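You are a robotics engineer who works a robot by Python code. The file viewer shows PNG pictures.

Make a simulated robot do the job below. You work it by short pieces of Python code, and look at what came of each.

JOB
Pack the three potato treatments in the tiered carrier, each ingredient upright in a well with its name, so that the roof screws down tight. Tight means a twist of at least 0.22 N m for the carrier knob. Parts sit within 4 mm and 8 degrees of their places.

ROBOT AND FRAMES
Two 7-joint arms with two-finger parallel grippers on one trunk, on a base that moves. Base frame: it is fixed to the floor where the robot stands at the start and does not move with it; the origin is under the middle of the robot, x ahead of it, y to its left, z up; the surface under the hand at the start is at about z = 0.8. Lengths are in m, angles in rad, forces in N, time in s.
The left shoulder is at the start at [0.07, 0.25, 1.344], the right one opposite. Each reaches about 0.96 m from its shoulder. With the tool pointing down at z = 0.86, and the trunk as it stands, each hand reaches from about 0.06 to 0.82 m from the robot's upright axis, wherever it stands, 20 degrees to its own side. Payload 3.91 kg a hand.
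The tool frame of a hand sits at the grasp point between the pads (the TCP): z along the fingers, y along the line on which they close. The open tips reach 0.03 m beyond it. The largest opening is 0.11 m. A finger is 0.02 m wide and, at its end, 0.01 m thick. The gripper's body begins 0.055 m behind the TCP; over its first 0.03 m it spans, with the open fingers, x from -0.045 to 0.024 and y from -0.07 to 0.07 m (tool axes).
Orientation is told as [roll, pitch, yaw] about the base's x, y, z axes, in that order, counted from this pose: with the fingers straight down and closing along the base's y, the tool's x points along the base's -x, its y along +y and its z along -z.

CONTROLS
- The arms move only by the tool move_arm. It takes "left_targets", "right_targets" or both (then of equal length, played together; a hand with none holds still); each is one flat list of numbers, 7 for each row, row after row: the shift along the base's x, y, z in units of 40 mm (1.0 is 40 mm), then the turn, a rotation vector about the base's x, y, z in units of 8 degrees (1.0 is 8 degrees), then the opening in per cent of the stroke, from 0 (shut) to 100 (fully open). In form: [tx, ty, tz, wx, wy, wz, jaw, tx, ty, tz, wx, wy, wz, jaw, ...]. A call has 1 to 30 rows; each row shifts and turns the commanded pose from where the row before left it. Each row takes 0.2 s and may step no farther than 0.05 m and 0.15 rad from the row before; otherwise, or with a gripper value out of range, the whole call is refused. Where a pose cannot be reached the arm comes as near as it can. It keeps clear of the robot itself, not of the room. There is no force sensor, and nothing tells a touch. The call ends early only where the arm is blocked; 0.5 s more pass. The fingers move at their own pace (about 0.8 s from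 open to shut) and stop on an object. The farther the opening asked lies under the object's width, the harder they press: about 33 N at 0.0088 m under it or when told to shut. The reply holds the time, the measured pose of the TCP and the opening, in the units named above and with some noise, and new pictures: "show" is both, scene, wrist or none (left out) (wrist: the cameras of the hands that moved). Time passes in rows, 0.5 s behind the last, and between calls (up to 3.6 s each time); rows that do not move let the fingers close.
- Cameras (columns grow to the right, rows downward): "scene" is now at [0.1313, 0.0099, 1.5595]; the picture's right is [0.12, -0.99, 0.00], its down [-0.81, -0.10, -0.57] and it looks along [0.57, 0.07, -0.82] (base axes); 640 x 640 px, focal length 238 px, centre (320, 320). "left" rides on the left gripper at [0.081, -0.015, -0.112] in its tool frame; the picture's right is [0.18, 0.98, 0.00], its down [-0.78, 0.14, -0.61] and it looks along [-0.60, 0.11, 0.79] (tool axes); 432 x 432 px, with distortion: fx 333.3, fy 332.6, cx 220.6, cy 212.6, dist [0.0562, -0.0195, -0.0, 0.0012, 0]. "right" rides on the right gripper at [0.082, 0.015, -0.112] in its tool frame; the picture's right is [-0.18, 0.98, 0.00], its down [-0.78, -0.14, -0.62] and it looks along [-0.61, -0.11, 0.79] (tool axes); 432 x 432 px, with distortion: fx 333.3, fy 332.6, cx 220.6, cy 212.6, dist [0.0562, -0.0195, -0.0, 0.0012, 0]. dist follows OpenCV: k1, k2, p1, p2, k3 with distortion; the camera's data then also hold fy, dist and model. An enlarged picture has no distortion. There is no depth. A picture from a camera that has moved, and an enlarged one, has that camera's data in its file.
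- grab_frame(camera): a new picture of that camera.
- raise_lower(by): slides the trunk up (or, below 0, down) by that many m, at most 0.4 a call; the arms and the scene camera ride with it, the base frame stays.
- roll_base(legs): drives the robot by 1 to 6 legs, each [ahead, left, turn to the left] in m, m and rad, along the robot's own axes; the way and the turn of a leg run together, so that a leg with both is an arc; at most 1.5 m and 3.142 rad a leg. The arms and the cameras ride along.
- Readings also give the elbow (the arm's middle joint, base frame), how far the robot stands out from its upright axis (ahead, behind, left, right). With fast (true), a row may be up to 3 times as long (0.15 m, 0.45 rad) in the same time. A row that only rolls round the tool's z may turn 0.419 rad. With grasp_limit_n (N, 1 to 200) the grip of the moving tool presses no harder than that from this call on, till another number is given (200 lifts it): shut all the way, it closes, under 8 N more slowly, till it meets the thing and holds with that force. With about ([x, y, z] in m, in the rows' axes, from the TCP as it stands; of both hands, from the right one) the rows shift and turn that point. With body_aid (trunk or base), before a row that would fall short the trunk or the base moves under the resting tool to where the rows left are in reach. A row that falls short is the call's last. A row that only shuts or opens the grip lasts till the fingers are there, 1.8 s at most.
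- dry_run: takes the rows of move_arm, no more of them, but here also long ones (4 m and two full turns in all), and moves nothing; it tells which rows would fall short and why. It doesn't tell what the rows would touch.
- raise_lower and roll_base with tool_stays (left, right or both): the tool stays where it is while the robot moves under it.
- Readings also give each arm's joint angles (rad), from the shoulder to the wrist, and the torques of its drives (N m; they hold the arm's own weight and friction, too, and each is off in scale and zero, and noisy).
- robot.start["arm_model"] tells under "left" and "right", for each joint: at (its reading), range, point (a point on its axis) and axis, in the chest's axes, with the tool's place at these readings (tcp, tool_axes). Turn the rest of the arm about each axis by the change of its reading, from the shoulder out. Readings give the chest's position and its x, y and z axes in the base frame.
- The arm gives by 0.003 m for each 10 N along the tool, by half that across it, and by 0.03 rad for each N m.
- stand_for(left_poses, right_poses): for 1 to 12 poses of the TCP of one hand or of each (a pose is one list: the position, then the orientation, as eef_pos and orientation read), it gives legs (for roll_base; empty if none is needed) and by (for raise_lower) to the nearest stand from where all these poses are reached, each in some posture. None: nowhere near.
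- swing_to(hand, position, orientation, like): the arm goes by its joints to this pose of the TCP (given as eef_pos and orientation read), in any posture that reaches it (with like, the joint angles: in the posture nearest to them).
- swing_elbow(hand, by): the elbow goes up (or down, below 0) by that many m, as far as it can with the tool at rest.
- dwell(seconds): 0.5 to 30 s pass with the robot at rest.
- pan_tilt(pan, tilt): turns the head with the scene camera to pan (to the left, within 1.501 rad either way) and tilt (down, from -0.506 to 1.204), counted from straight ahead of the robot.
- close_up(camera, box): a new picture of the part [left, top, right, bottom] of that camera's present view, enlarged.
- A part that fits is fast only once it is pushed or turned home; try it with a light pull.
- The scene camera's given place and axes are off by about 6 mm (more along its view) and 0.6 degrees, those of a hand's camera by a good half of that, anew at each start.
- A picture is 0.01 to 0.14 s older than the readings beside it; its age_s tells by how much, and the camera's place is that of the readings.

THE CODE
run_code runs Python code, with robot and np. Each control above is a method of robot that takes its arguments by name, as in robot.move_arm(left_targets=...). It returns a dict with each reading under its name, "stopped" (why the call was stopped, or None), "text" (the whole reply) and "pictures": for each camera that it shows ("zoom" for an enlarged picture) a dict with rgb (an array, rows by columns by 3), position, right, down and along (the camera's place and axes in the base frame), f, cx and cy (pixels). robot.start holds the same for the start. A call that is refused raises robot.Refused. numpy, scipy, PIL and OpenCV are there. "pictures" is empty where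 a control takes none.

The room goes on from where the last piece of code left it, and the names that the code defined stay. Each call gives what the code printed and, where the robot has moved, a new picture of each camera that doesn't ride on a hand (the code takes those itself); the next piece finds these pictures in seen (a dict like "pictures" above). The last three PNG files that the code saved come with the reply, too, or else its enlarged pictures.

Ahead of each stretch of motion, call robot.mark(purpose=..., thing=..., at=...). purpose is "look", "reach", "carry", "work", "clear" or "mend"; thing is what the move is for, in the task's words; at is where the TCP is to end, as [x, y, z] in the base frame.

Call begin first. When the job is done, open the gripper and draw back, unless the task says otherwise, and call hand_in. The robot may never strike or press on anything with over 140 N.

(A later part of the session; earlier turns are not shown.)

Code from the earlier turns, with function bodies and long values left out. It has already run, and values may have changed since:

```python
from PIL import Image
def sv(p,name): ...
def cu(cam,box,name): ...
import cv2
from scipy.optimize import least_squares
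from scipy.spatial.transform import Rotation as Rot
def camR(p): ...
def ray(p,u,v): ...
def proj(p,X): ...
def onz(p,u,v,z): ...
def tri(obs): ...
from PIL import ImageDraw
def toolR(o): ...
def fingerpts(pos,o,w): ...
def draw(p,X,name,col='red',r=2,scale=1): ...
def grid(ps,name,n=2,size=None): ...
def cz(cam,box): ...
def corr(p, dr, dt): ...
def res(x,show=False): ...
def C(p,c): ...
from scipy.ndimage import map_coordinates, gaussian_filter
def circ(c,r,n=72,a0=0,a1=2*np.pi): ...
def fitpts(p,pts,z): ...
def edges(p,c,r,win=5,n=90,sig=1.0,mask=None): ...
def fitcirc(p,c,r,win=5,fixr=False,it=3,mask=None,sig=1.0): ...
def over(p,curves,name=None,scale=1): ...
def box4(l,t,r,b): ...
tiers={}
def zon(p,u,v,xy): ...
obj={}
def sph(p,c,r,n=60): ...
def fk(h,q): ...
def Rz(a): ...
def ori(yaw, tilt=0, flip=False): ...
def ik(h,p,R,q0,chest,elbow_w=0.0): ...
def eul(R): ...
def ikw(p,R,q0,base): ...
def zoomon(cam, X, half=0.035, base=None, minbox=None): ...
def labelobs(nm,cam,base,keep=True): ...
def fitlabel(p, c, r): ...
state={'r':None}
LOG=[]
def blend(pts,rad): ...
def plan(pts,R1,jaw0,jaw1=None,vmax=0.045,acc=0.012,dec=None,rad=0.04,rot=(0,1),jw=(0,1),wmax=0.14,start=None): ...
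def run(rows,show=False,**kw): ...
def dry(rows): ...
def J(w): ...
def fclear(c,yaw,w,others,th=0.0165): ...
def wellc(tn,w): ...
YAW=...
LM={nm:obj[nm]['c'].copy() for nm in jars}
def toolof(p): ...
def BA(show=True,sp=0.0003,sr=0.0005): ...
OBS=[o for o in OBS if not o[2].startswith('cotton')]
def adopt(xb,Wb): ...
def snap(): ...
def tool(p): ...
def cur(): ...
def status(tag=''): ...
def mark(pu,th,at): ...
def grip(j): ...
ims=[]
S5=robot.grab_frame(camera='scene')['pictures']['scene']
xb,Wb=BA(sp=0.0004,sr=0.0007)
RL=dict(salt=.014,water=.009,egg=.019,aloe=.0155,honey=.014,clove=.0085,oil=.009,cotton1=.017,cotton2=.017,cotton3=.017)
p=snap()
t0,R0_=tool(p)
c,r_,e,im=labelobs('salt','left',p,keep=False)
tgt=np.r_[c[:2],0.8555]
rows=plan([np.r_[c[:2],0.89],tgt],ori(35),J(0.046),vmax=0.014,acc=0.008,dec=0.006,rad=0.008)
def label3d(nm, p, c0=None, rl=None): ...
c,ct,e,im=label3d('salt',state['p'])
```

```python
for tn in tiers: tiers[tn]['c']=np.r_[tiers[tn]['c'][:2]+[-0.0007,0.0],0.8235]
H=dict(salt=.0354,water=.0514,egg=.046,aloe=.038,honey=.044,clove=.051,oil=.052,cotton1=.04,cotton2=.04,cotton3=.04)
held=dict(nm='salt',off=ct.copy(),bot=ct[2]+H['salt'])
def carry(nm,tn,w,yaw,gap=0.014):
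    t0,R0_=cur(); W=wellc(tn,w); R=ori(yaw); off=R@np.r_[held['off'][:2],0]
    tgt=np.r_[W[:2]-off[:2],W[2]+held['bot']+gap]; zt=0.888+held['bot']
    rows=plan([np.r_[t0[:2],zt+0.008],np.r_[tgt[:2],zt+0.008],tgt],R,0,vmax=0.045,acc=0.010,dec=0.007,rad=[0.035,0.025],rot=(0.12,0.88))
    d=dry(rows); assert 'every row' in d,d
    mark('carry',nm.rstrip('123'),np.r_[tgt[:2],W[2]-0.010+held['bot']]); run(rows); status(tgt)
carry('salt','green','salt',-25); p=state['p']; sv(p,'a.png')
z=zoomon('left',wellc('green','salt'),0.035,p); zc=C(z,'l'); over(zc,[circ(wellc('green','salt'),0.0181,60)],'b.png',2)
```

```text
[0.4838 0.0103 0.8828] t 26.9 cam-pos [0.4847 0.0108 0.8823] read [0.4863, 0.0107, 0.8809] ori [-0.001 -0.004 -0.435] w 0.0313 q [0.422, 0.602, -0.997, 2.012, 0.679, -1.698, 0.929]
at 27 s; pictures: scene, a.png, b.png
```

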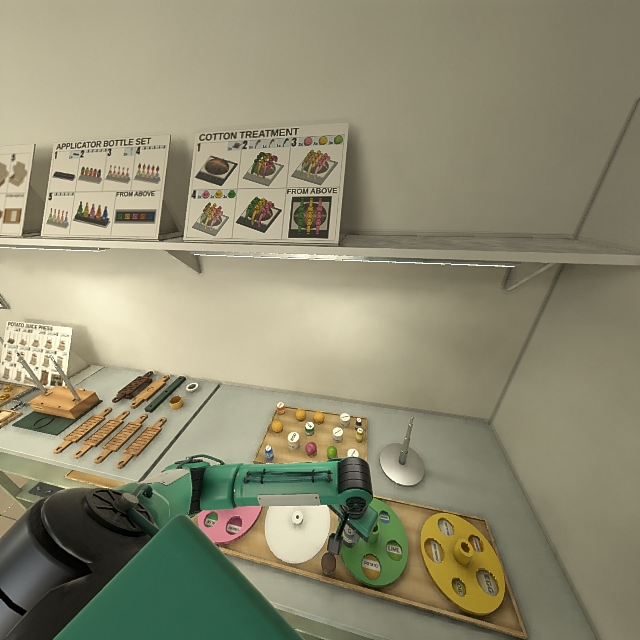

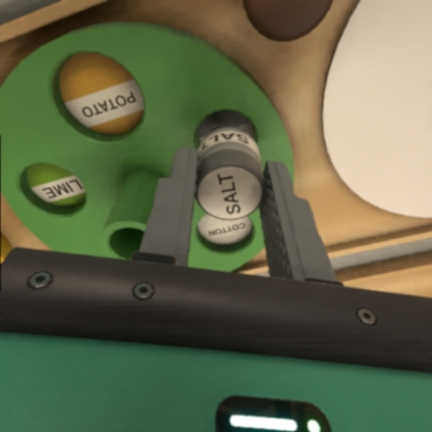

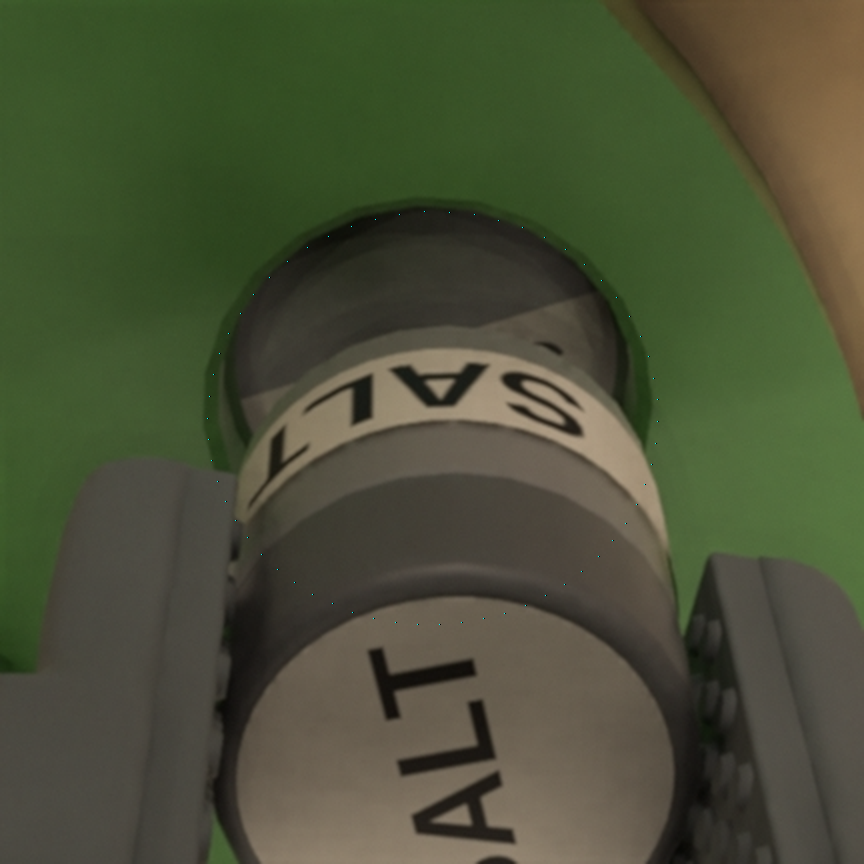

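```python
HUE={'green':(35,75),'yellow':(17,30),'pink':(160,185)}
def tiermask(rgb,tn):
    h=cv2.cvtColor(cv2.GaussianBlur(rgb,(0,0),1.2),cv2.COLOR_RGB2HSV).astype(int); H_,S_=h[...,0],h[...,1]
    if tn=='green': return (H_>35)&(H_<80)&(S_>80)
    if tn=='yellow': return (H_>17)&(H_<32)&(S_>170)
    if tn=='pink': return ((H_>160)|(H_<6))&(S_>70)
def edgepts(p,c,r,w,side,tn,first=False,n=120):
    # side=+1: tier colour lies outside the circle (a well); -1: inside (the rim)
    im=np.stack([gaussian_filter(np.log(p['rgb'][...,k].astype(float)+8),1.0) for k in range(3)],-1); M=tiermask(p['rgb'],tn); N=im.shape[0]; E=[]
    t=np.linspace(w,-w,61)*side
    for ai in np.linspace(0,2*np.pi,n,endpoint=False):
        X=c+np.outer(r+t,[np.cos(ai),np.sin(ai),0]); 
        if (X[0]-p['position'])@p['along']<0.02: continue
        U=proj(p,X)-.5
        if U.min()<1 or U.max()>N-2 or not M[int(U[0,1]+.5),int(U[0,0]+.5)]: continue
        pr=np.stack([map_coordinates(im[...,k],[U[:,1],U[:,0]],order=1) for k in range(3)],-1)
        g=np.linalg.norm(gaussian_filter(np.gradient(pr,axis=0),(1,0)),axis=1)/np.linalg.norm(U[1]-U[0])
        pk=[j for j in range(2,59) if g[j]>=g[j-1] and g[j]>g[j+1] and g[j]>max(0.02,(0.22 if first else 0.99)*g[2:59].max())]
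        if pk: E.append(U[pk[0]]+.5)
    return np.array(E)
def fit_rim(p,tn,c):
    z=cz('left',[0,0,432,432]); zc=C(z,'l'); c=np.array(c,float)
    for w in (0.005,0.002):
        E=edgepts(zc,c,0.09,w,-1,tn,first=True,n=240); O=zc['position']; D=np.array([ray(zc,u,v)[1] for u,v in E])
        f=lambda s:np.linalg.norm((O+D*((s[2]-O[2])/D[:,2])[:,None])[:,:2]-s[:2],axis=1)-0.09
        s=least_squares(f,c,loss='cauchy',f_scale=0.0002,x_scale=.001); c=s.x
    return c,float(np.median(np.abs(s.fun))),int((np.abs(s.fun)<0.0004).sum()),over(zc,[circ(c,0.09,200)])
def fit_well(p,tn,c,r,fixr=False):
    z=zoomon('left',c,r+0.008,p); zc=C(z,'l'); c=np.array(c,float)
    for w in (0.004,0.002,0.0008):
        E=edgepts(zc,c,r,w,1,tn,first=True); P=np.array([onz(zc,u,v,c[2])[:2] for u,v in E])
        s=least_squares(lambda s:np.r_[np.linalg.norm(P-s[:2],axis=1)-s[2]],[c[0],c[1],r],loss='cauchy',f_scale=0.00015,x_scale=.001) if not fixr else least_squares(lambda s:np.linalg.norm(P-s[:2],axis=1)-r,c[:2],loss='cauchy',f_scale=0.00015,x_scale=.001)
        c[:2]=s.x[:2]; r=r if fixr else s.x[2]
    im=Image.fromarray(over(zc,[circ(c,r,90)])['rgb']); d=ImageDraw.Draw(im)
    return c,r,float(np.median(np.abs(s.fun))),int((np.abs(s.fun)<0.0003).sum()),{'rgb':np.array(im)}
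cg,e,n,im0=fit_rim(p,'green',tiers['green']['c']); print(cg,e,n); ims=[im0]
for w,r0 in (('salt',.0187),('potato',.0245),('lime',.021)):
    W=wellc('green',w)+cg-tiers['green']['c']; c,r_,e,n,im=fit_well(p,'green',W,r0); ims.append(im); print(w,c,r_,e,n,(c-W)*1000,np.hypot(*(c-cg)[:2]))
grid(ims,'a.png')
print(label3d('salt',p,tool(p)[0]+tool(p)[1]@held['off'])[:3])
```

```text
[ 0.5052 -0.0451  0.8215] 0.00016299444355437342 81
salt [0.4839 0.0098 0.8215] 0.018138608423915306 3.910334095272999e-05 68 [0.3938 0.0097 0.    ] 0.058865635858165184
potato [ 0.4465 -0.049   0.8215] 0.02411668916668494 5.1868999324428816e-05 104 [ 0.229  -0.2114  0.    ] 0.05878483701413548
lime [ 0.4908 -0.1027  0.8215] 0.020581040282929744 7.448885486002234e-05 109 [ 0.4024 -0.4702  0.    ] 0.059356874541028726
(array([0.4852, 0.0106, 0.8726]), array([-0.0005,  0.    ,  0.0098]), 6.265888482249668e-06)
at 27 s; pictures: a.png
```

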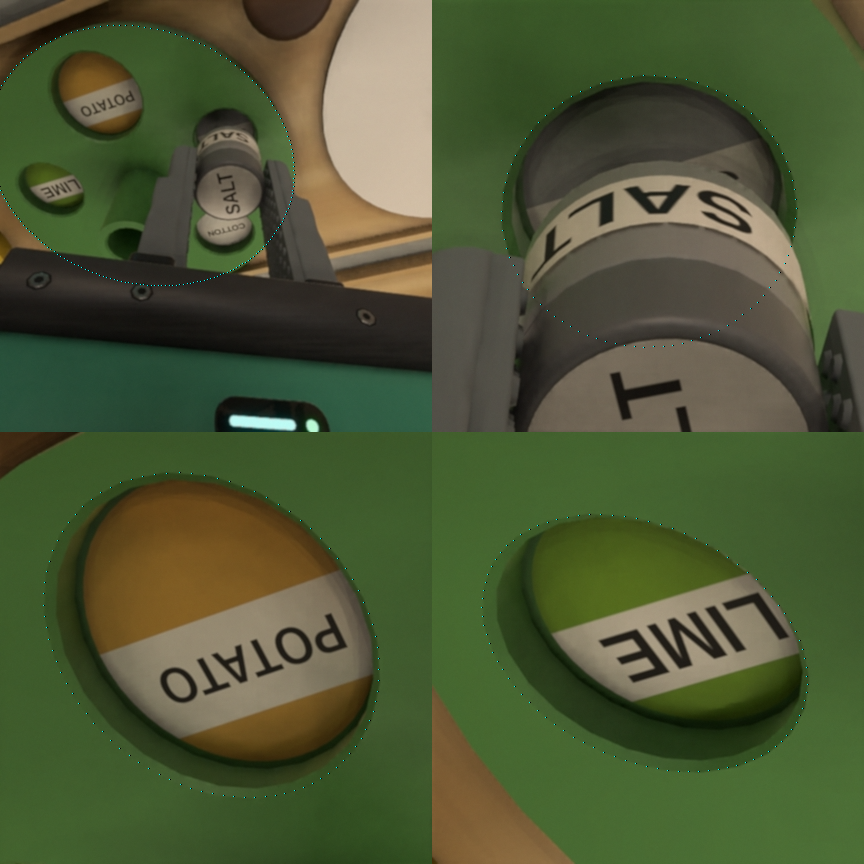

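```python
def depth_at(p,c,rin,uv):
    o,d=ray(p,*uv); a=d[:2]@d[:2]; b=2*d[:2]@(o[:2]-c[:2]); cc=(o[:2]-c[:2])@(o[:2]-c[:2])-rin**2; t=(-b+np.sqrt(b*b-4*a*cc))/(2*a); return c[2]-(o+t*d)[2]
zl_=C(zoomon('left',wellc('green','lime')+cg-tiers['green']['c'],.021+.008,p),'l'); zp_=C(zoomon('left',wellc('green','potato')+cg-tiers['green']['c'],.0245+.008,p),'l')
for rin in (0.0005,0.001,0.0015):
    print(rin,[round(depth_at(zl_,np.array([0.4908,-0.1027,0.8215]),0.0206-rin,uv),4) for uv in [(150,243),(103,190),(260,293)]],[round(depth_at(zp_,np.array([0.4465,-0.049,0.8215]),0.0241-rin,uv),4) for uv in [(130,270),(80,170),(230,333)]])
```

```text
0.0005 [np.float64(0.0102), np.float64(0.0098), np.float64(0.0099)] [np.float64(0.0114), np.float64(0.0116), np.float64(0.0098)]
0.001 [np.float64(0.0096), np.float64(0.0091), np.float64(0.0093)] [np.float64(0.0106), np.float64(0.0104), np.float64(0.0089)]
0.0015 [np.float64(0.0091), np.float64(0.0084), np.float64(0.0087)] [np.float64(0.0098), np.float64(0.0092), np.float64(0.008)]
at 27 s; pictures: 166_zoom.png, 167_zoom.png
```

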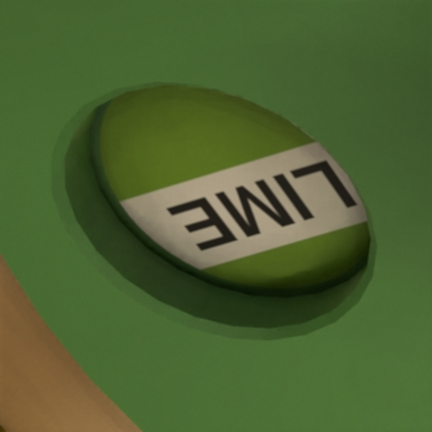

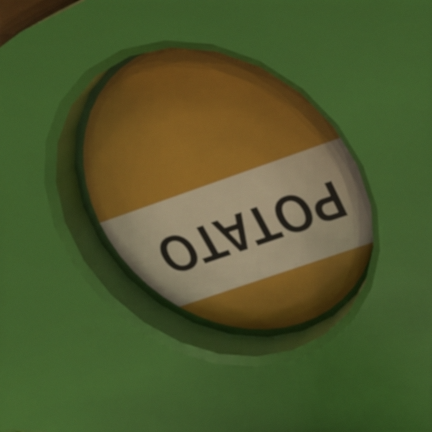

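```python
def lower(nm,Wc,yaw,zb):
    # Wc: well centre in the present picture's frame; zb: where the underside is to end
    t0,R0_=tool(state['p']); R=ori(yaw); off=R@np.r_[held['off'][:2],0]
    tgt=np.r_[Wc[:2]-off[:2],zb+held['bot']]
    rows=plan([np.r_[tgt[:2],t0[2]-0.006],tgt],R,0,vmax=0.008,acc=0.006,dec=0.003,rad=0.003,rot=(0,.4),start=(t0,R0_))
    run(rows); status(tgt); return tgt
Wc=np.array([0.4839,0.0098,0.8215])
lower('salt',Wc,-25,0.8122); print(state['r']['left_joint torques']); p=state['p']
c,ct,e,im=label3d('salt',p,tool(p)[0]+tool(p)[1]@held['off']); print(c,ct)
cg2,e,n,im0=fit_rim(p,'green',cg); print(cg2,e,n)
z=zoomon('left',Wc,0.03,p); grid([im0,z],'a.png')
```

```text
[0.4834 0.01   0.8575] t 28.2 cam-pos [0.4823 0.0081 0.8584] read [0.4835, 0.009, 0.8578] ori [-0.003 -0.004 -0.435] w 0.0313 q [0.401, 0.59, -1.014, 1.965, 0.648, -1.648, 0.913]
[10.73, 3.36, 2.97, 6.02, -0.17, 0.05, -0.08]
[0.4828 0.0078 0.8487] [-0.0005  0.      0.0097]
[ 0.505  -0.046   0.8214] 0.0002601901940475354 52
at 28 s; pictures: scene, a.png
```

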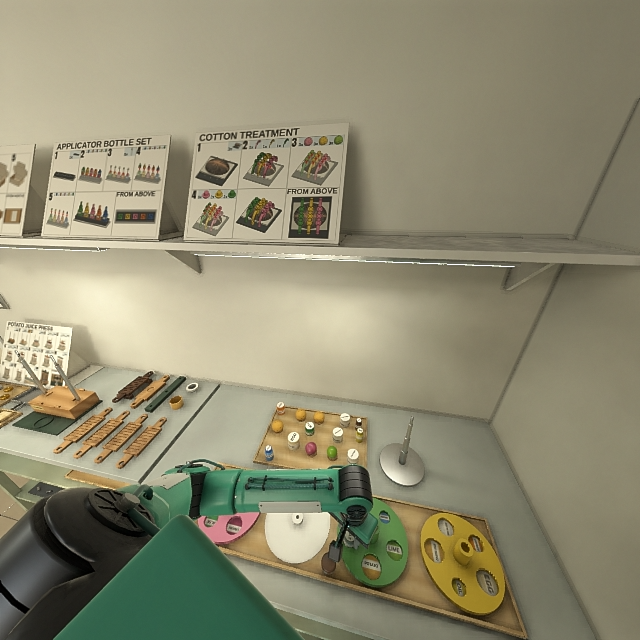

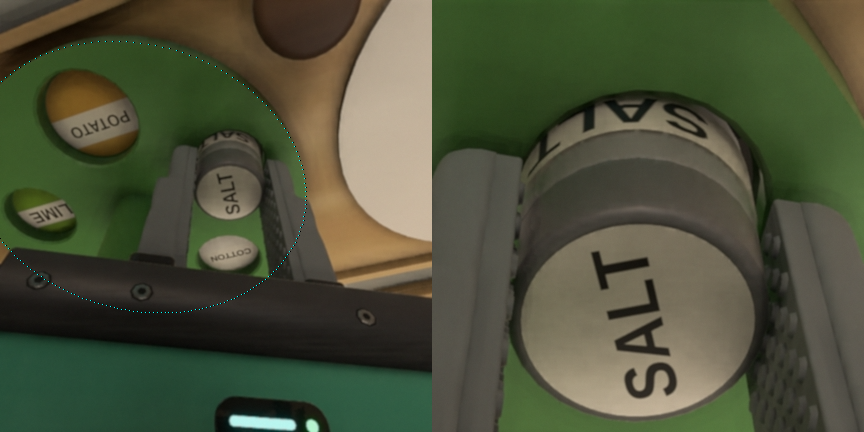

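```python
tiers['green']['c']=np.array([0.5057,-0.0452,0.8220])
ZP=0.908
def release_to(nm,wrel,wnext=None,yaw=None,xy=None,extra=0.014,zt=0.925):
    o=obj[nm]; t0,R0_=cur(); xy=o['c'][:2] if xy is None else xy; yaw=YAW[nm] if yaw is None else yaw
    tgt=np.r_[xy,ZP]; wnext=wnext or 2*o['r']+extra
    rows=plan([np.r_[t0[:2],zt+0.01],np.r_[xy,zt+0.01],tgt],ori(yaw),J(wrel),J(wnext),vmax=0.045,acc=0.012,dec=0.008,rad=[0.03,0.025],rot=(0.15,0.9),jw=(0.35,1),start=(t0,R0_))
    d=dry(rows); assert 'every row' in d,d
    mark('clear',held['nm'].rstrip('123'),np.r_[t0[:2],0.90]); run(grip(J(wrel)))
    mark('reach',nm.rstrip('123'),np.r_[xy,0.853]); run(rows); status(tgt); state['w']=wnext
release_to('lime',0.042); p=state['p']; sv(p,'a.png')
z=zoomon('left',obj['lime']['c'],0.035,p); zc=C(z,'l'); over(zc,[sph(zc,obj['lime']['c'],obj['lime']['r'])],'b.png',2)
S_=robot.grab_frame(camera='scene')['pictures']['scene']; sv(zoomon('scene',tiers['green']['c'],0.12,S_),'c.png')
```

```text
[0.7001 0.1009 0.908 ] t 31.8 cam-pos [0.7009 0.1031 0.9049] read [0.7034, 0.1028, 0.9033] ori [-0.002  0.01  -0.957] w 0.0509 q [0.716, 0.723, -0.942, 1.55, 0.969, -1.55, -0.024]
at 32 s; pictures: scene, a.png, b.png, c.png
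```

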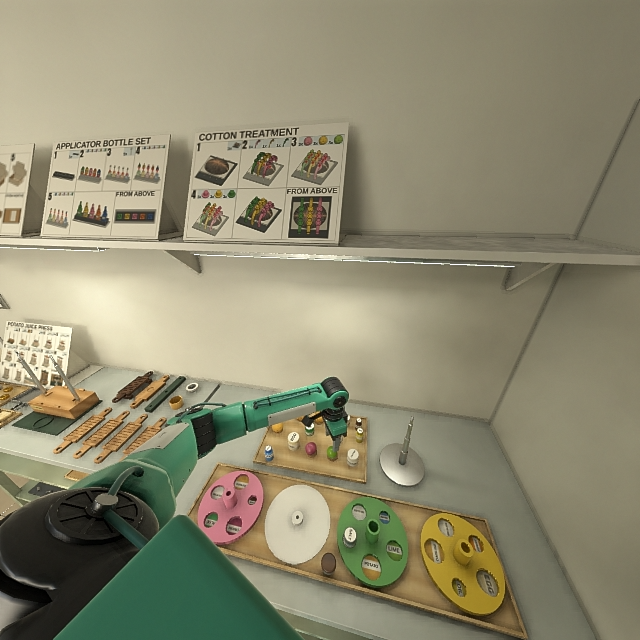

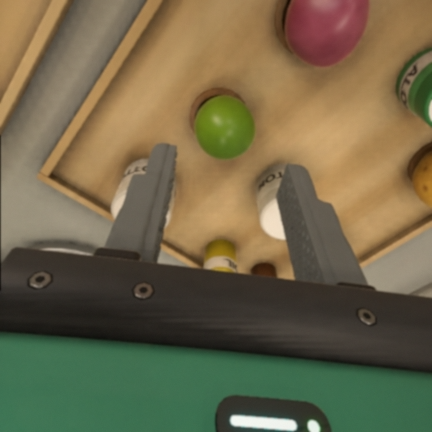

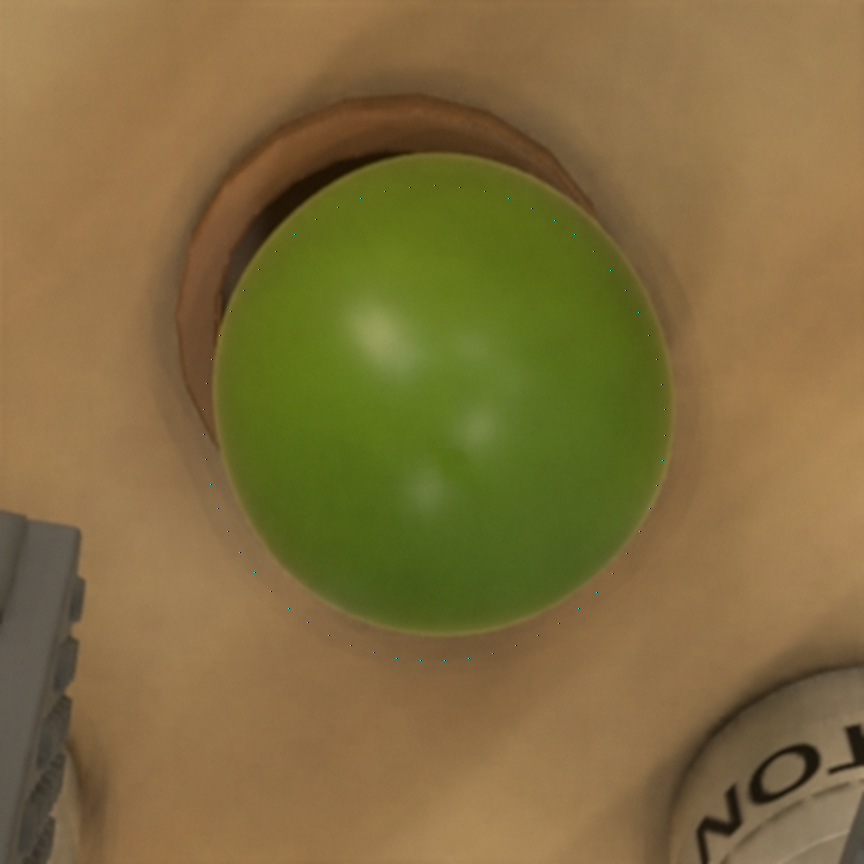

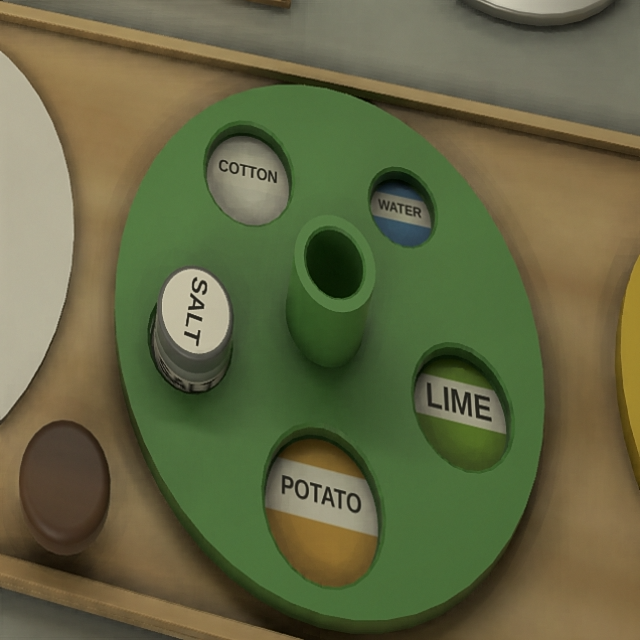

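```python
def sil(p,c,r,cam='left',base=None,fixr=False,ymask=None):
    # silhouette of a round fruit: direction of its centre and its angular radius
    z=zoomon(cam,c,r+0.009,p); zc=C(z,cam[0]); c=np.array(c,float); O=zc['position']
    im=np.log(z['rgb'].astype(float)+10); im=im-im.mean(-1,keepdims=True)*0.8; im=gaussian_filter(im,(1.2,1.2,0)); N=im.shape[0]
    for w in (0.005,0.0025,0.0015):
        t=np.linspace(-w,w,51); S1=sph(zc,c,1.0,73)[:-1]-c; D=[]
        for e in S1:
            U=proj(zc,c+np.outer(r+t,e))-.5
            if U.min()<1 or U.max()>N-2: continue
            pr=np.stack([map_coordinates(im[...,k],[U[:,1],U[:,0]],order=1) for k in range(3)],-1)
            g=np.linalg.norm(gaussian_filter(np.gradient(pr,axis=0),(1,0)),axis=1); j=np.argmax(g)
            if 1<j<49: D.append(ray(zc,*(U[j]+.5))[1])
        D=np.array(D); dist=np.linalg.norm(c-O); a=S1[0]; b=S1[18]
        def f(s):
            cc=c+s[0]*a+s[1]*b-O; return np.linalg.norm(np.cross(D,cc),axis=1)-(r if fixr else s[2])
        s=least_squares(f,[0,0,r],loss='cauchy',f_scale=0.0005,x_scale=.001); c=c+s.x[0]*a+s.x[1]*b; r=r if fixr else s.x[2]
    return c,r,O,float(np.median(np.abs(s.fun))),over(zc,[sph(zc,c,r,90)])
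ZF=0.8095
def fruit(nm,p,show=True):
    o=obj[nm]; c,r_,O,e,im=sil(p,o['c'],o['r']); zc_=ZF+o['r']; cz_=O+(c-O)*(zc_-O[2])/(c[2]-O[2]); cr=O+(c-O)*o['r']/r_
    if show: print(nm,'by height',cz_,'by size',cr,round(r_,4),round(e,5))
    return cz_,im
def descend(nm,c,z,yaw):
    t0,R0_=tool(state['p']); tgt=np.r_[c[:2],z]; assert np.linalg.norm((tgt-t0)[:2])<0.008
    rows=plan([np.r_[c[:2],t0[2]-0.018],tgt],ori(yaw),J(state['w']),vmax=0.016,acc=0.009,dec=0.006,rad=0.008,rot=(0,.5),start=(t0,R0_))
    run(rows); status(tgt)
c,im=fruit('lime',p); obj['lime']['c']=c
descend('lime',c,0.850,YAW['lime']); p=state['p']
c2,im2=fruit('lime',p); t,R=tool(p); print(R.T@(c2-t)); grid([im,im2,p],'a.png',3)
```

```text
lime by height [0.6988 0.1031 0.8281] by size [0.6996 0.1024 0.8255] 0.0184 0.00013
[0.6988 0.1031 0.85  ] t 33.3 cam-pos [0.6994 0.1018 0.851 ] read [0.6995, 0.1009, 0.8505] ori [ 0.003 -0.003 -0.967] w 0.0509 q [0.665, 0.684, -0.965, 1.463, 0.918, -1.443, -0.063]
lime by height [0.6989 0.1034 0.8281] by size [0.7    0.1025 0.8257] 0.0182 0.00024
[0.0017 0.0005 0.023 ]
at 33 s; pictures: scene, a.png
```

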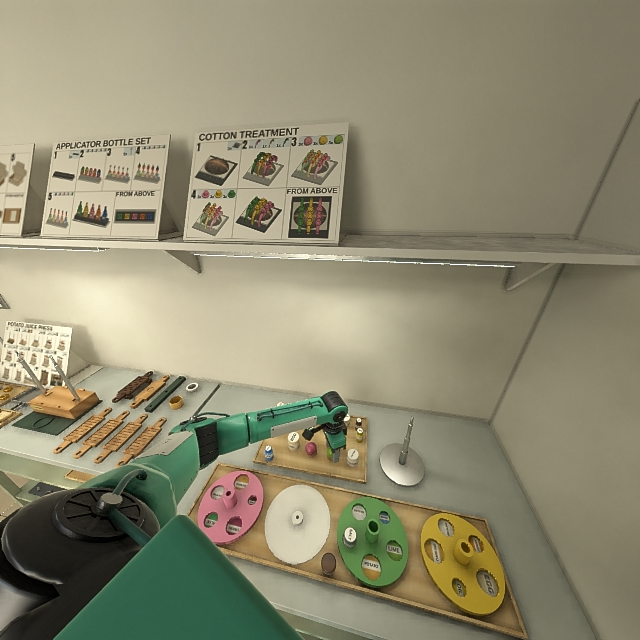

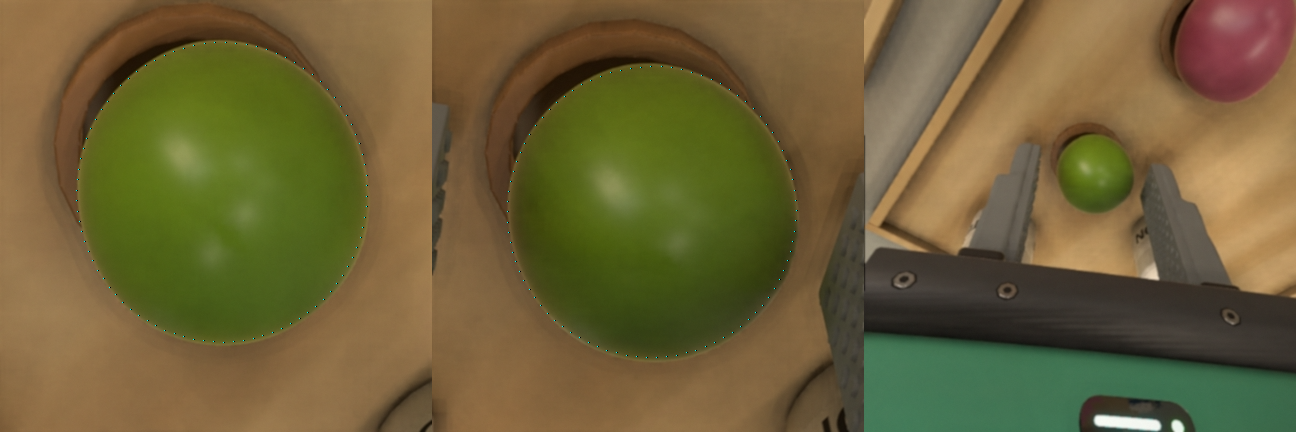

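```python
run(np.vstack([[0,0,-0.05,0,0,0,J(state['w'])],grip(0)])); status(); p=state['p']
c2,im2=fruit('lime',p); t,R=tool(p); ct=R.T@(c2-t); print(ct)
assert state['r']['left_gripper_width']>0.033
held=dict(nm='lime',off=ct.copy(),bot=t[2]-ZF)
carry('lime','green','lime',YAW['lime']); p=state['p']
RW=dict(salt=.0181,potato=.0241,lime=.0206,water=.0156,cotton=.0206,honey=.0176,egg=.0226,oil=.0151,aloe=.019,onion=.022,clove=.014)
def aim(tn,w,p):
    cg,e,n,im0=fit_rim(p,tn,tiers[tn]['c']); print('rim',cg,round(e,5),n)
    z=float(np.clip(cg[2],0.8205,0.8235)) if n>40 else 0.822
    W=np.r_[wellc(tn,w)[:2],z]; c,r_,e,n,im=fit_well(p,tn,W,RW[w]); print('well',c,round(r_,4),round(e,5),n,((c-W)*1000).round(1))
    return c,r_,n,[im0,im]
Wc,r_,n,ims=aim('green','lime',p)
t,R=tool(p); c3,r3,O,e,im3=sil(p,t+R@held['off'],0.0184); print(R.T@(c3-t),r3)
grid([im2]+ims+[im3],'a.png')
```

```text
t 35.1 cam-pos [0.6994 0.1022 0.8501] read [0.7007, 0.1015, 0.8478] ori [ 0.005 -0.003 -0.967] w 0.0355 q [0.663, 0.682, -0.965, 1.459, 0.916, -1.442, -0.065]
lime by height [0.6994 0.1023 0.8281] by size [0.6996 0.1021 0.8275] 0.0184 0.00029
[ 0.0002 -0.0001  0.0221]
[ 0.4911 -0.1024  0.8766] t 38.4 cam-pos [ 0.4897 -0.1033  0.8759] read [0.4928, -0.1029, 0.8741] ori [-0.002 -0.004 -0.957] w 0.0355 q [0.597, 0.36, -1.157, 1.787, 0.689, -1.691, 0.51]
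rim [ 0.5044 -0.0451  0.8229] 0.00019 47
well [ 0.4899 -0.1028  0.8229] 0.0206 8e-05 82 [-1.  -0.5  0. ]
[ 0.     -0.0001  0.022 ] 0.018496043881085018
at 38 s; pictures: scene, a.png
```

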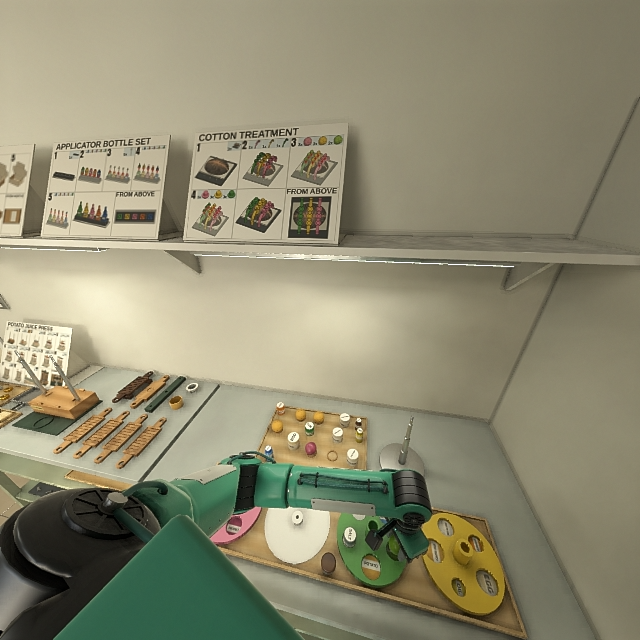

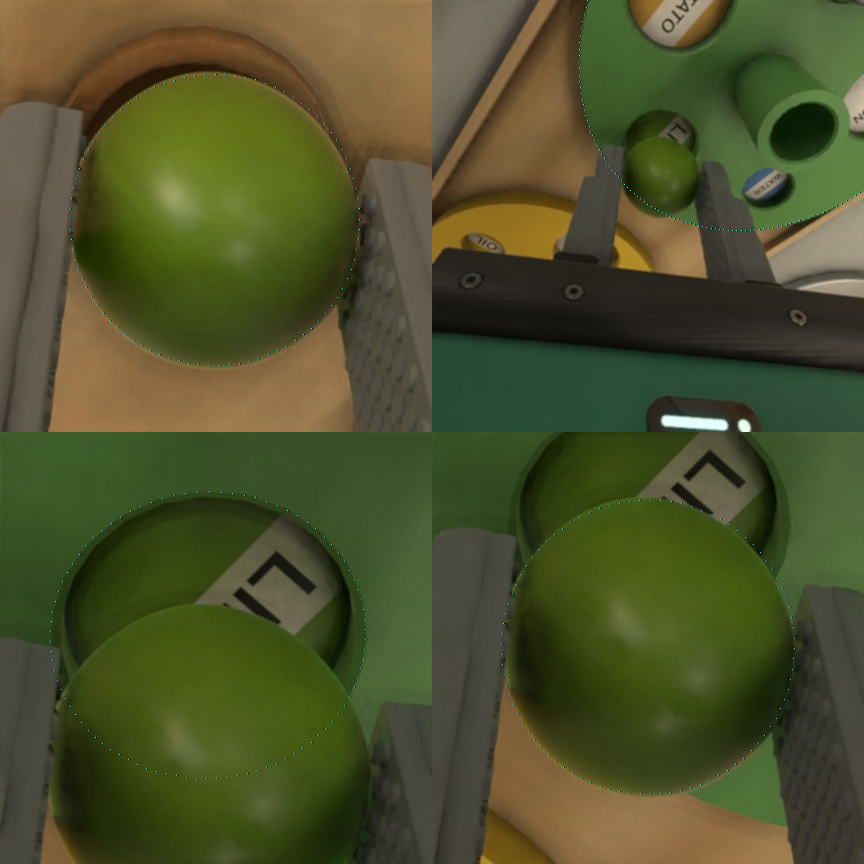

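```python
lower('lime',Wc,YAW['lime'],Wc[2]-0.0102); p=state['p']; zA=zoomon('left',Wc+[0,0,.005],0.035,p); print(state['r']['left_joint torques'])
release_to('water',0.046); p=state['p']
c,ct,e,im=label3d('water',p); print(c,ct,e)
S_=robot.grab_frame(camera='scene')['pictures']['scene']; sv(zoomon('scene',tiers['green']['c'],0.12,S_),'c.png')
grid([zA,p,im],'a.png',3)
```

```text
[ 0.4901 -0.1029  0.8533] t 39.7 cam-pos [ 0.4897 -0.1023  0.8535] read [0.491, -0.1024, 0.8527] ori [ 0.     0.004 -0.958] w 0.0355 q [0.579, 0.354, -1.171, 1.742, 0.668, -1.653, 0.492]
[16.6, -0.73, 3.47, 7.22, 0.19, -0.16, 0.01]
[0.6376 0.3069 0.908 ] t 44.9 cam-pos [0.6365 0.307  0.9083] read [0.6383, 0.3079, 0.9071] ori [-0.002 -0.006 -0.444] w 0.0414 q [0.328, 1.178, -0.698, 1.775, 1.124, -1.325, 0.311]
[0.6367 0.3076 0.8615] [0.0003 0.0008 0.0468] 1.4509419345633962e-06
at 45 s; pictures: scene, c.png, a.png
```

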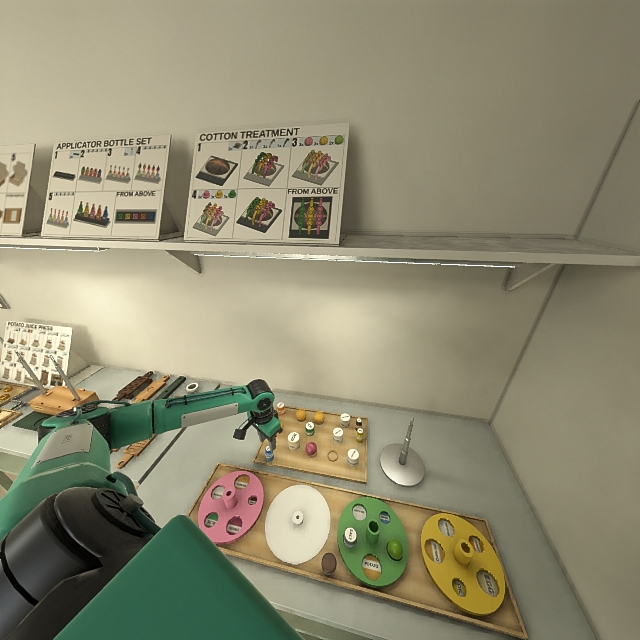

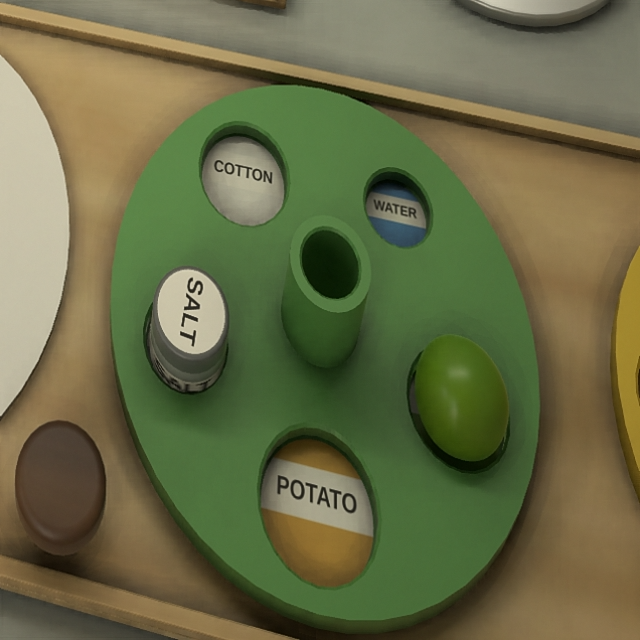

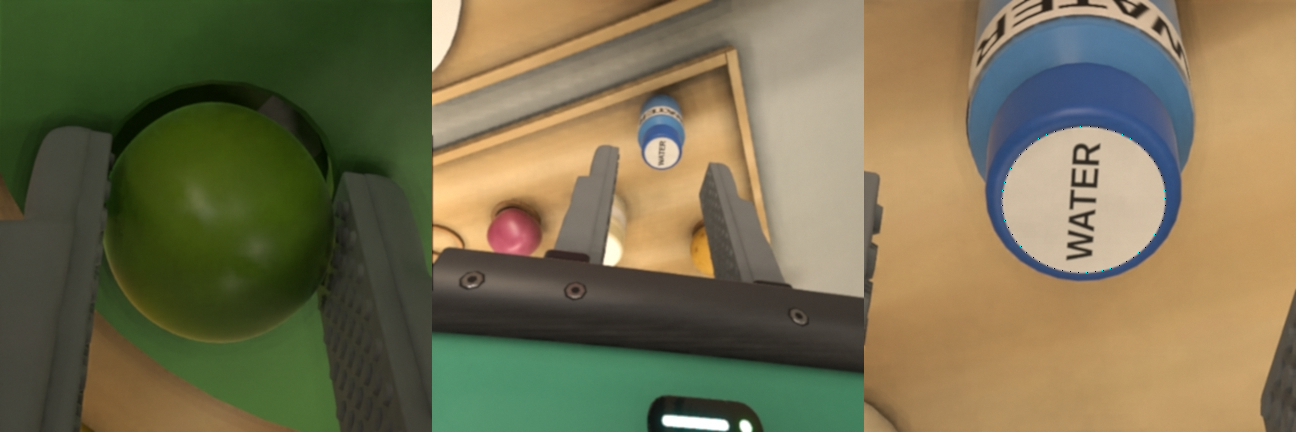

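```python
def take_jar(nm,tn,w,c,z=0.8535,yawp=None):
    yaw=YAW[nm]; obj[nm]['c']=c.copy(); descend(nm,c,z,yaw)
    c1,ct,e,im=label3d(nm,state['p']); print('open',ct,e); assert abs(ct[0])<0.004 and abs(ct[1])<0.004
    run(grip(0)); snap(); c1,ct,e,im=label3d(nm,state['p']); wd=state['r']['left_gripper_width']; print('shut',ct,c1,wd)
    assert abs(wd-2*obj[nm]['r'])<0.004
    global held; held=dict(nm=nm,off=ct.copy(),bot=ct[2]+H[nm],w=wd); obj[nm]['moved']=True
    carry(nm,tn,w,yaw if yawp is None else yawp); p=state['p']; t,R=tool(p)
    c2,ct2,e,im2=label3d(nm,p,t+R@ct); print('hover',ct2,e)
    Wc,r_,n,ims=aim(tn,w,p); grid([im,im2]+ims,'a.png'); return Wc
Wc=take_jar('water','green','water',c)
```

```text
[0.6367 0.3076 0.8535] t 46.4 cam-pos [0.6389 0.3075 0.8534] read [0.6389, 0.3092, 0.8514] ori [ 0.004  0.    -0.435] w 0.0414 q [0.305, 1.098, -0.735, 1.667, 1.058, -1.264, 0.284]
open [ 0.0009 -0.0004 -0.0083] 1.2804834547148342e-06
shut [ 0.001  -0.0001 -0.0077] [0.6381 0.3082 0.8611] 0.026
[ 0.5564 -0.0772  0.8797] t 52.7 cam-pos [ 0.5557 -0.0771  0.8807] read [0.5568, -0.0774, 0.877] ori [ 0.005 -0.002 -0.434] w 0.0258 q [0.611, 0.393, -1.044, 1.698, 0.714, -1.686, 0.873]
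hover [ 0.0011 -0.0001 -0.0078] 7.1003625216458505e-06
rim [ 0.5048 -0.0457  0.8234] 0.0001 69
well [ 0.5557 -0.0776  0.8234] 0.0157 0.00017 56 [ 0.2 -0.7  0. ]
at 53 s; pictures: scene, a.png
```

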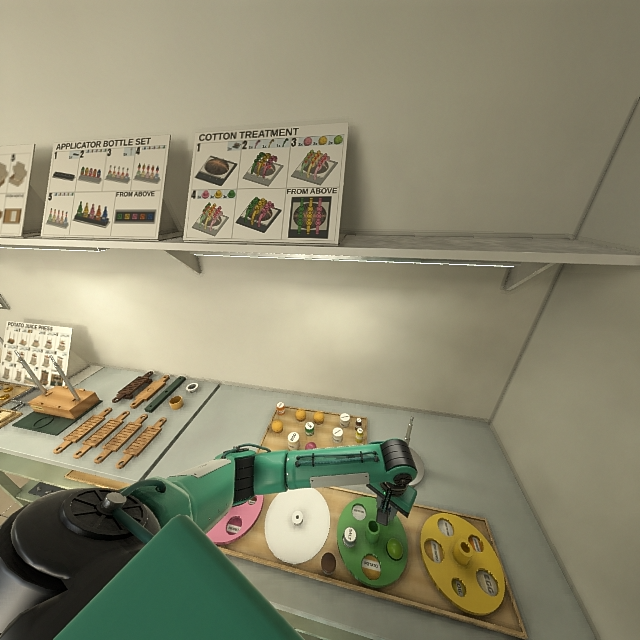

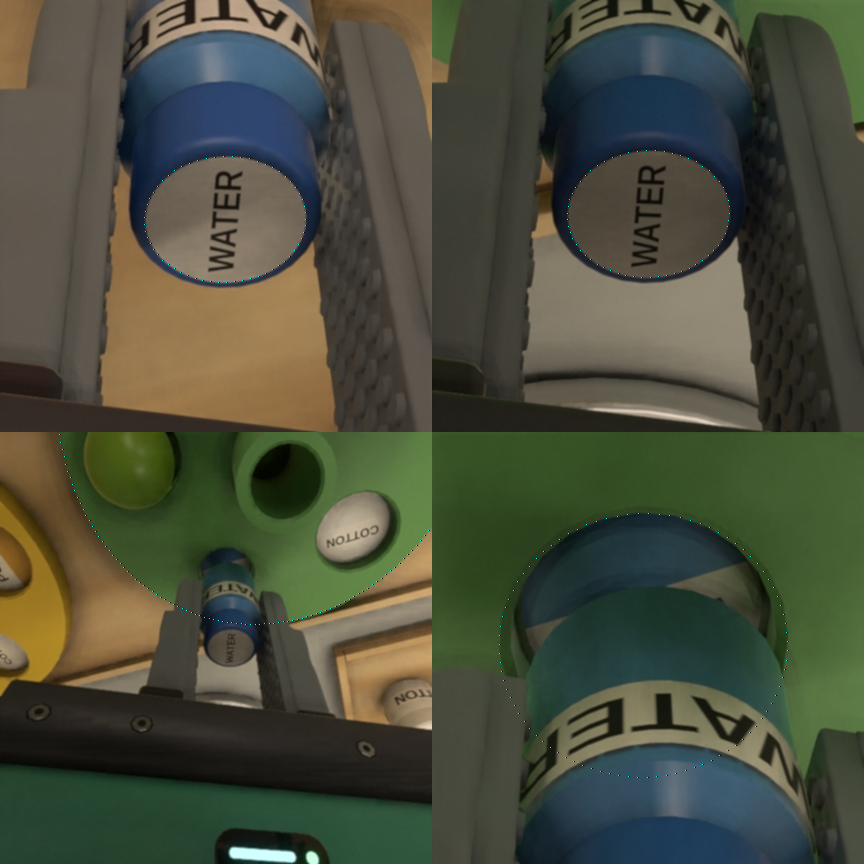

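```python
def aim(tn,w,p):
    cg,e,n,im0=fit_rim(p,tn,tiers[tn]['c']); print('rim',cg,round(e,5),n)
    ok=n>35 and np.linalg.norm(cg-tiers[tn]['c'])<0.005
    z=float(np.clip(cg[2],0.8205,0.8240)) if ok else 0.8225
    W=np.r_[wellc(tn,w)[:2]+((cg-tiers[tn]['c'])[:2] if ok else 0),z]; c,r_,e,n,im=fit_well(p,tn,W,RW[w]); print('well',c,round(r_,4),round(e,5),n,'minus rim-based',((c-W)*1000).round(1))
    return (c+W)/2 if ok else c,r_,n,[im0,im]
def seat(nm,tn,Wc,yaw=None):
    lower(nm,Wc,YAW[nm] if yaw is None else yaw,Wc[2]-0.0102); p=state['p']; zA=zoomon('left',Wc+[0,0,.012],0.04,p); t,R=tool(p)
    if nm in H:
        c,ct,e,im=label3d(nm,p,t+R@held['off']); print('seated: slip in hand',((ct-held['off'])*1000).round(1),'underside below plate',round((Wc[2]-c[2]+H[nm])*1000,1))
        if np.linalg.norm(ct-held['off'])>0.002 or Wc[2]-c[2]+H[nm]<0.006: grid([p,zA],'a.png'); raise RuntimeError('not seated')
    return zA
def look_tier(tn,name='c.png'):
    S_=robot.grab_frame(camera='scene')['pictures']['scene']; sv(zoomon('scene',tiers[tn]['c']+[0,0,.01],0.125,S_),name)
Wc=np.array([0.5551,-0.0775,0.8234])
zA=seat('water','green',Wc)
release_to('cotton2',0.037); p=state['p']
c,ct,e,im=label3d('cotton2',p); print(c,ct,e); look_tier('green'); grid([zA,p,im],'a.png',3)
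```

```text
[ 0.556  -0.0778  0.8569] t 53.9 cam-pos [ 0.5564 -0.0785  0.8566] read [0.5571, -0.0779, 0.8574] ori [-0.002  0.006 -0.442] w 0.0258 q [0.597, 0.384, -1.054, 1.646, 0.703, -1.641, 0.841]
seated: slip in hand [-0.2  0.1  0.3] underside below plate 10.7
[0.768  0.0949 0.908 ] t 58.3 cam-pos [0.7679 0.095  0.907 ] read [0.7674, 0.0952, 0.9057] ori [ 0.001 -0.002 -0.083] w 0.051 q [0.744, 0.578, -0.792, 1.312, 0.867, -1.592, 0.668]
[0.768  0.0949 0.8486] [ 0.0001 -0.0002  0.0584] 1.3630033581096823e-06
at 58 s; pictures: scene, c.png, a.png
```

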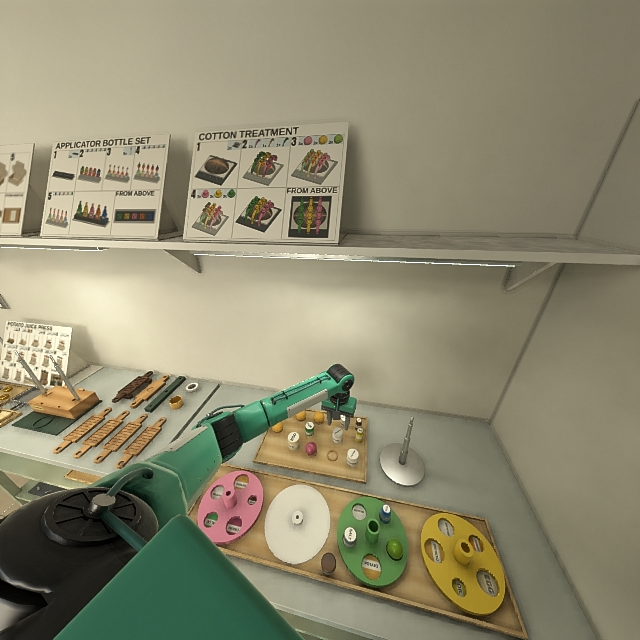

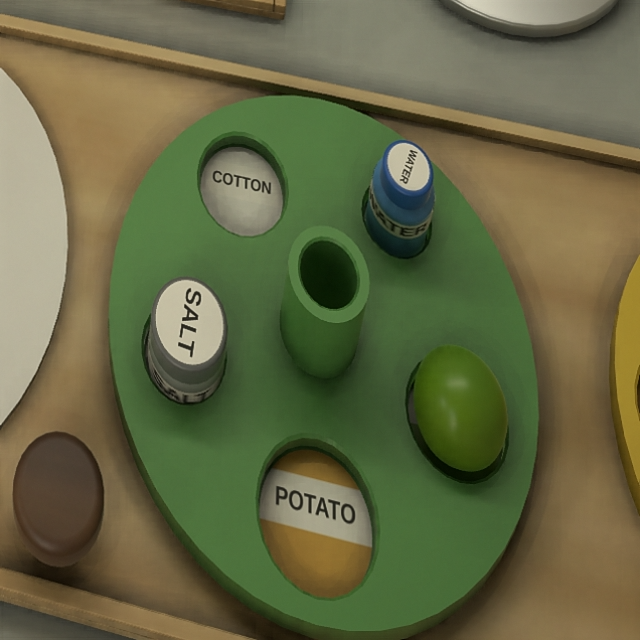

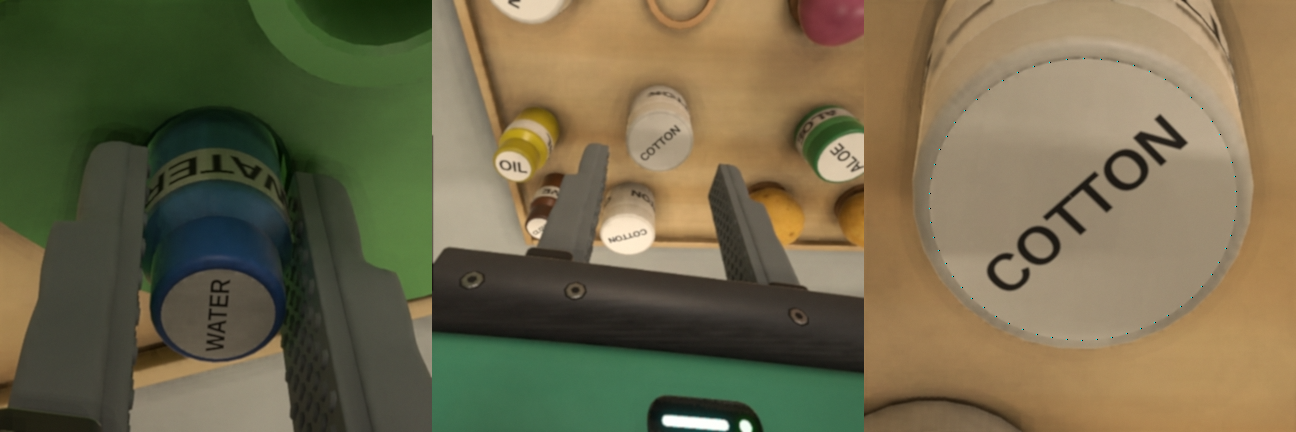

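```python
tiers['green']['c']=np.array([0.5050,-0.0455,0.8225])
Wc=take_jar('cotton2','green','cotton',c); print(Wc)
```

```text
[0.768  0.0949 0.8535] t 59.9 cam-pos [0.7671 0.0951 0.8526] read [0.7692, 0.0959, 0.8507] ori [ 0.    -0.001 -0.09 ] w 0.051 q [0.71, 0.534, -0.81, 1.197, 0.831, -1.489, 0.616]
open [ 0.0004 -0.      0.0035] 1.6421018338985682e-06
shut [0.0002 0.     0.0035] [0.767  0.0956 0.8492] 0.0373
[ 0.5507 -0.008   0.88  ] t 64.7 cam-pos [ 0.5503 -0.0076  0.8818] read [0.5519, -0.0065, 0.8795] ori [ 0.003 -0.001 -0.09 ] w 0.0371 q [0.49, 0.522, -0.923, 1.833, 0.703, -1.705, 1.141]
hover [0.0002 0.     0.0034] 3.1347273297991154e-05
rim [ 0.5054 -0.0456  0.8221] 9e-05 54
well [ 0.5508 -0.0079  0.8221] 0.0212 6e-05 62 minus rim-based [-0.2  0.1  0. ]
[ 0.5509 -0.008   0.8221]
at 65 s; pictures: scene, a.png
```

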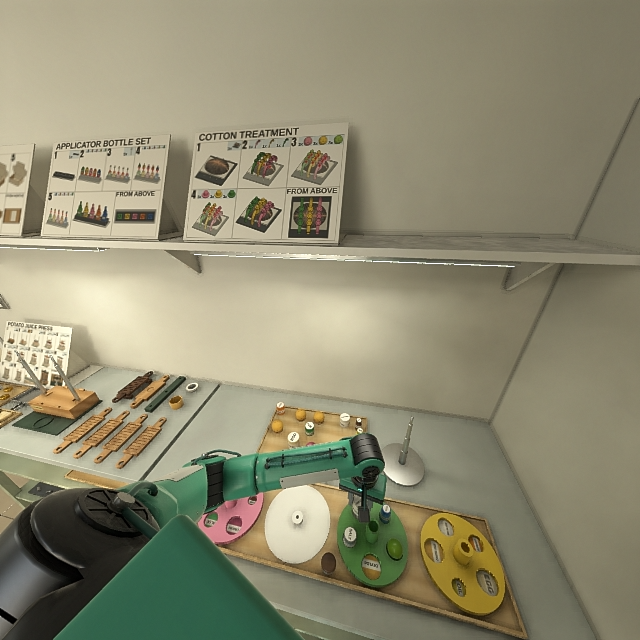

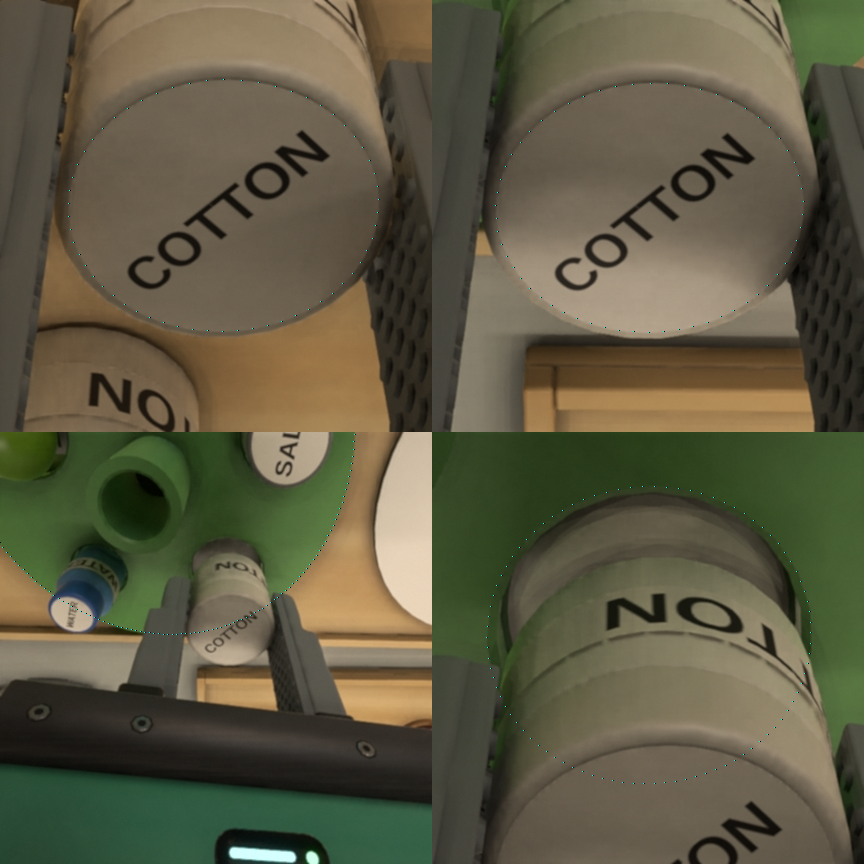

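```python
RW['cotton']=.0211
for k in ('cotton1','cotton3'): obj[k]['r']=.019
zA=seat('cotton2','green',Wc)
release_to('potato2',0.047); p=state['p']
c,im=fruit('potato2',p); look_tier('green'); grid([zA,p,im],'a.png',3)
```

```text
[ 0.5511 -0.008   0.8553] t 65.9 cam-pos [ 0.5514 -0.009   0.857 ] read [0.552, -0.0071, 0.8544] ori [-0.006 -0.004 -0.082] w 0.0371 q [0.468, 0.515, -0.932, 1.784, 0.675, -1.646, 1.127]
seated: slip in hand [ 0.1 -0.  -0.1] underside below plate 8.4
[0.8222 0.2558 0.908 ] t 70.2 cam-pos [0.8225 0.2563 0.9047] read [0.8236, 0.2583, 0.9028] ori [-0.     0.001 -0.523] w 0.058 q [0.785, 0.754, -0.78, 1.093, 1.005, -1.477, -0.084]
potato2 by height [0.8213 0.2574 0.8314] by size [0.8232 0.2569 0.8271] 0.0215 0.00031
at 70 s; pictures: scene, c.png, a.png
```

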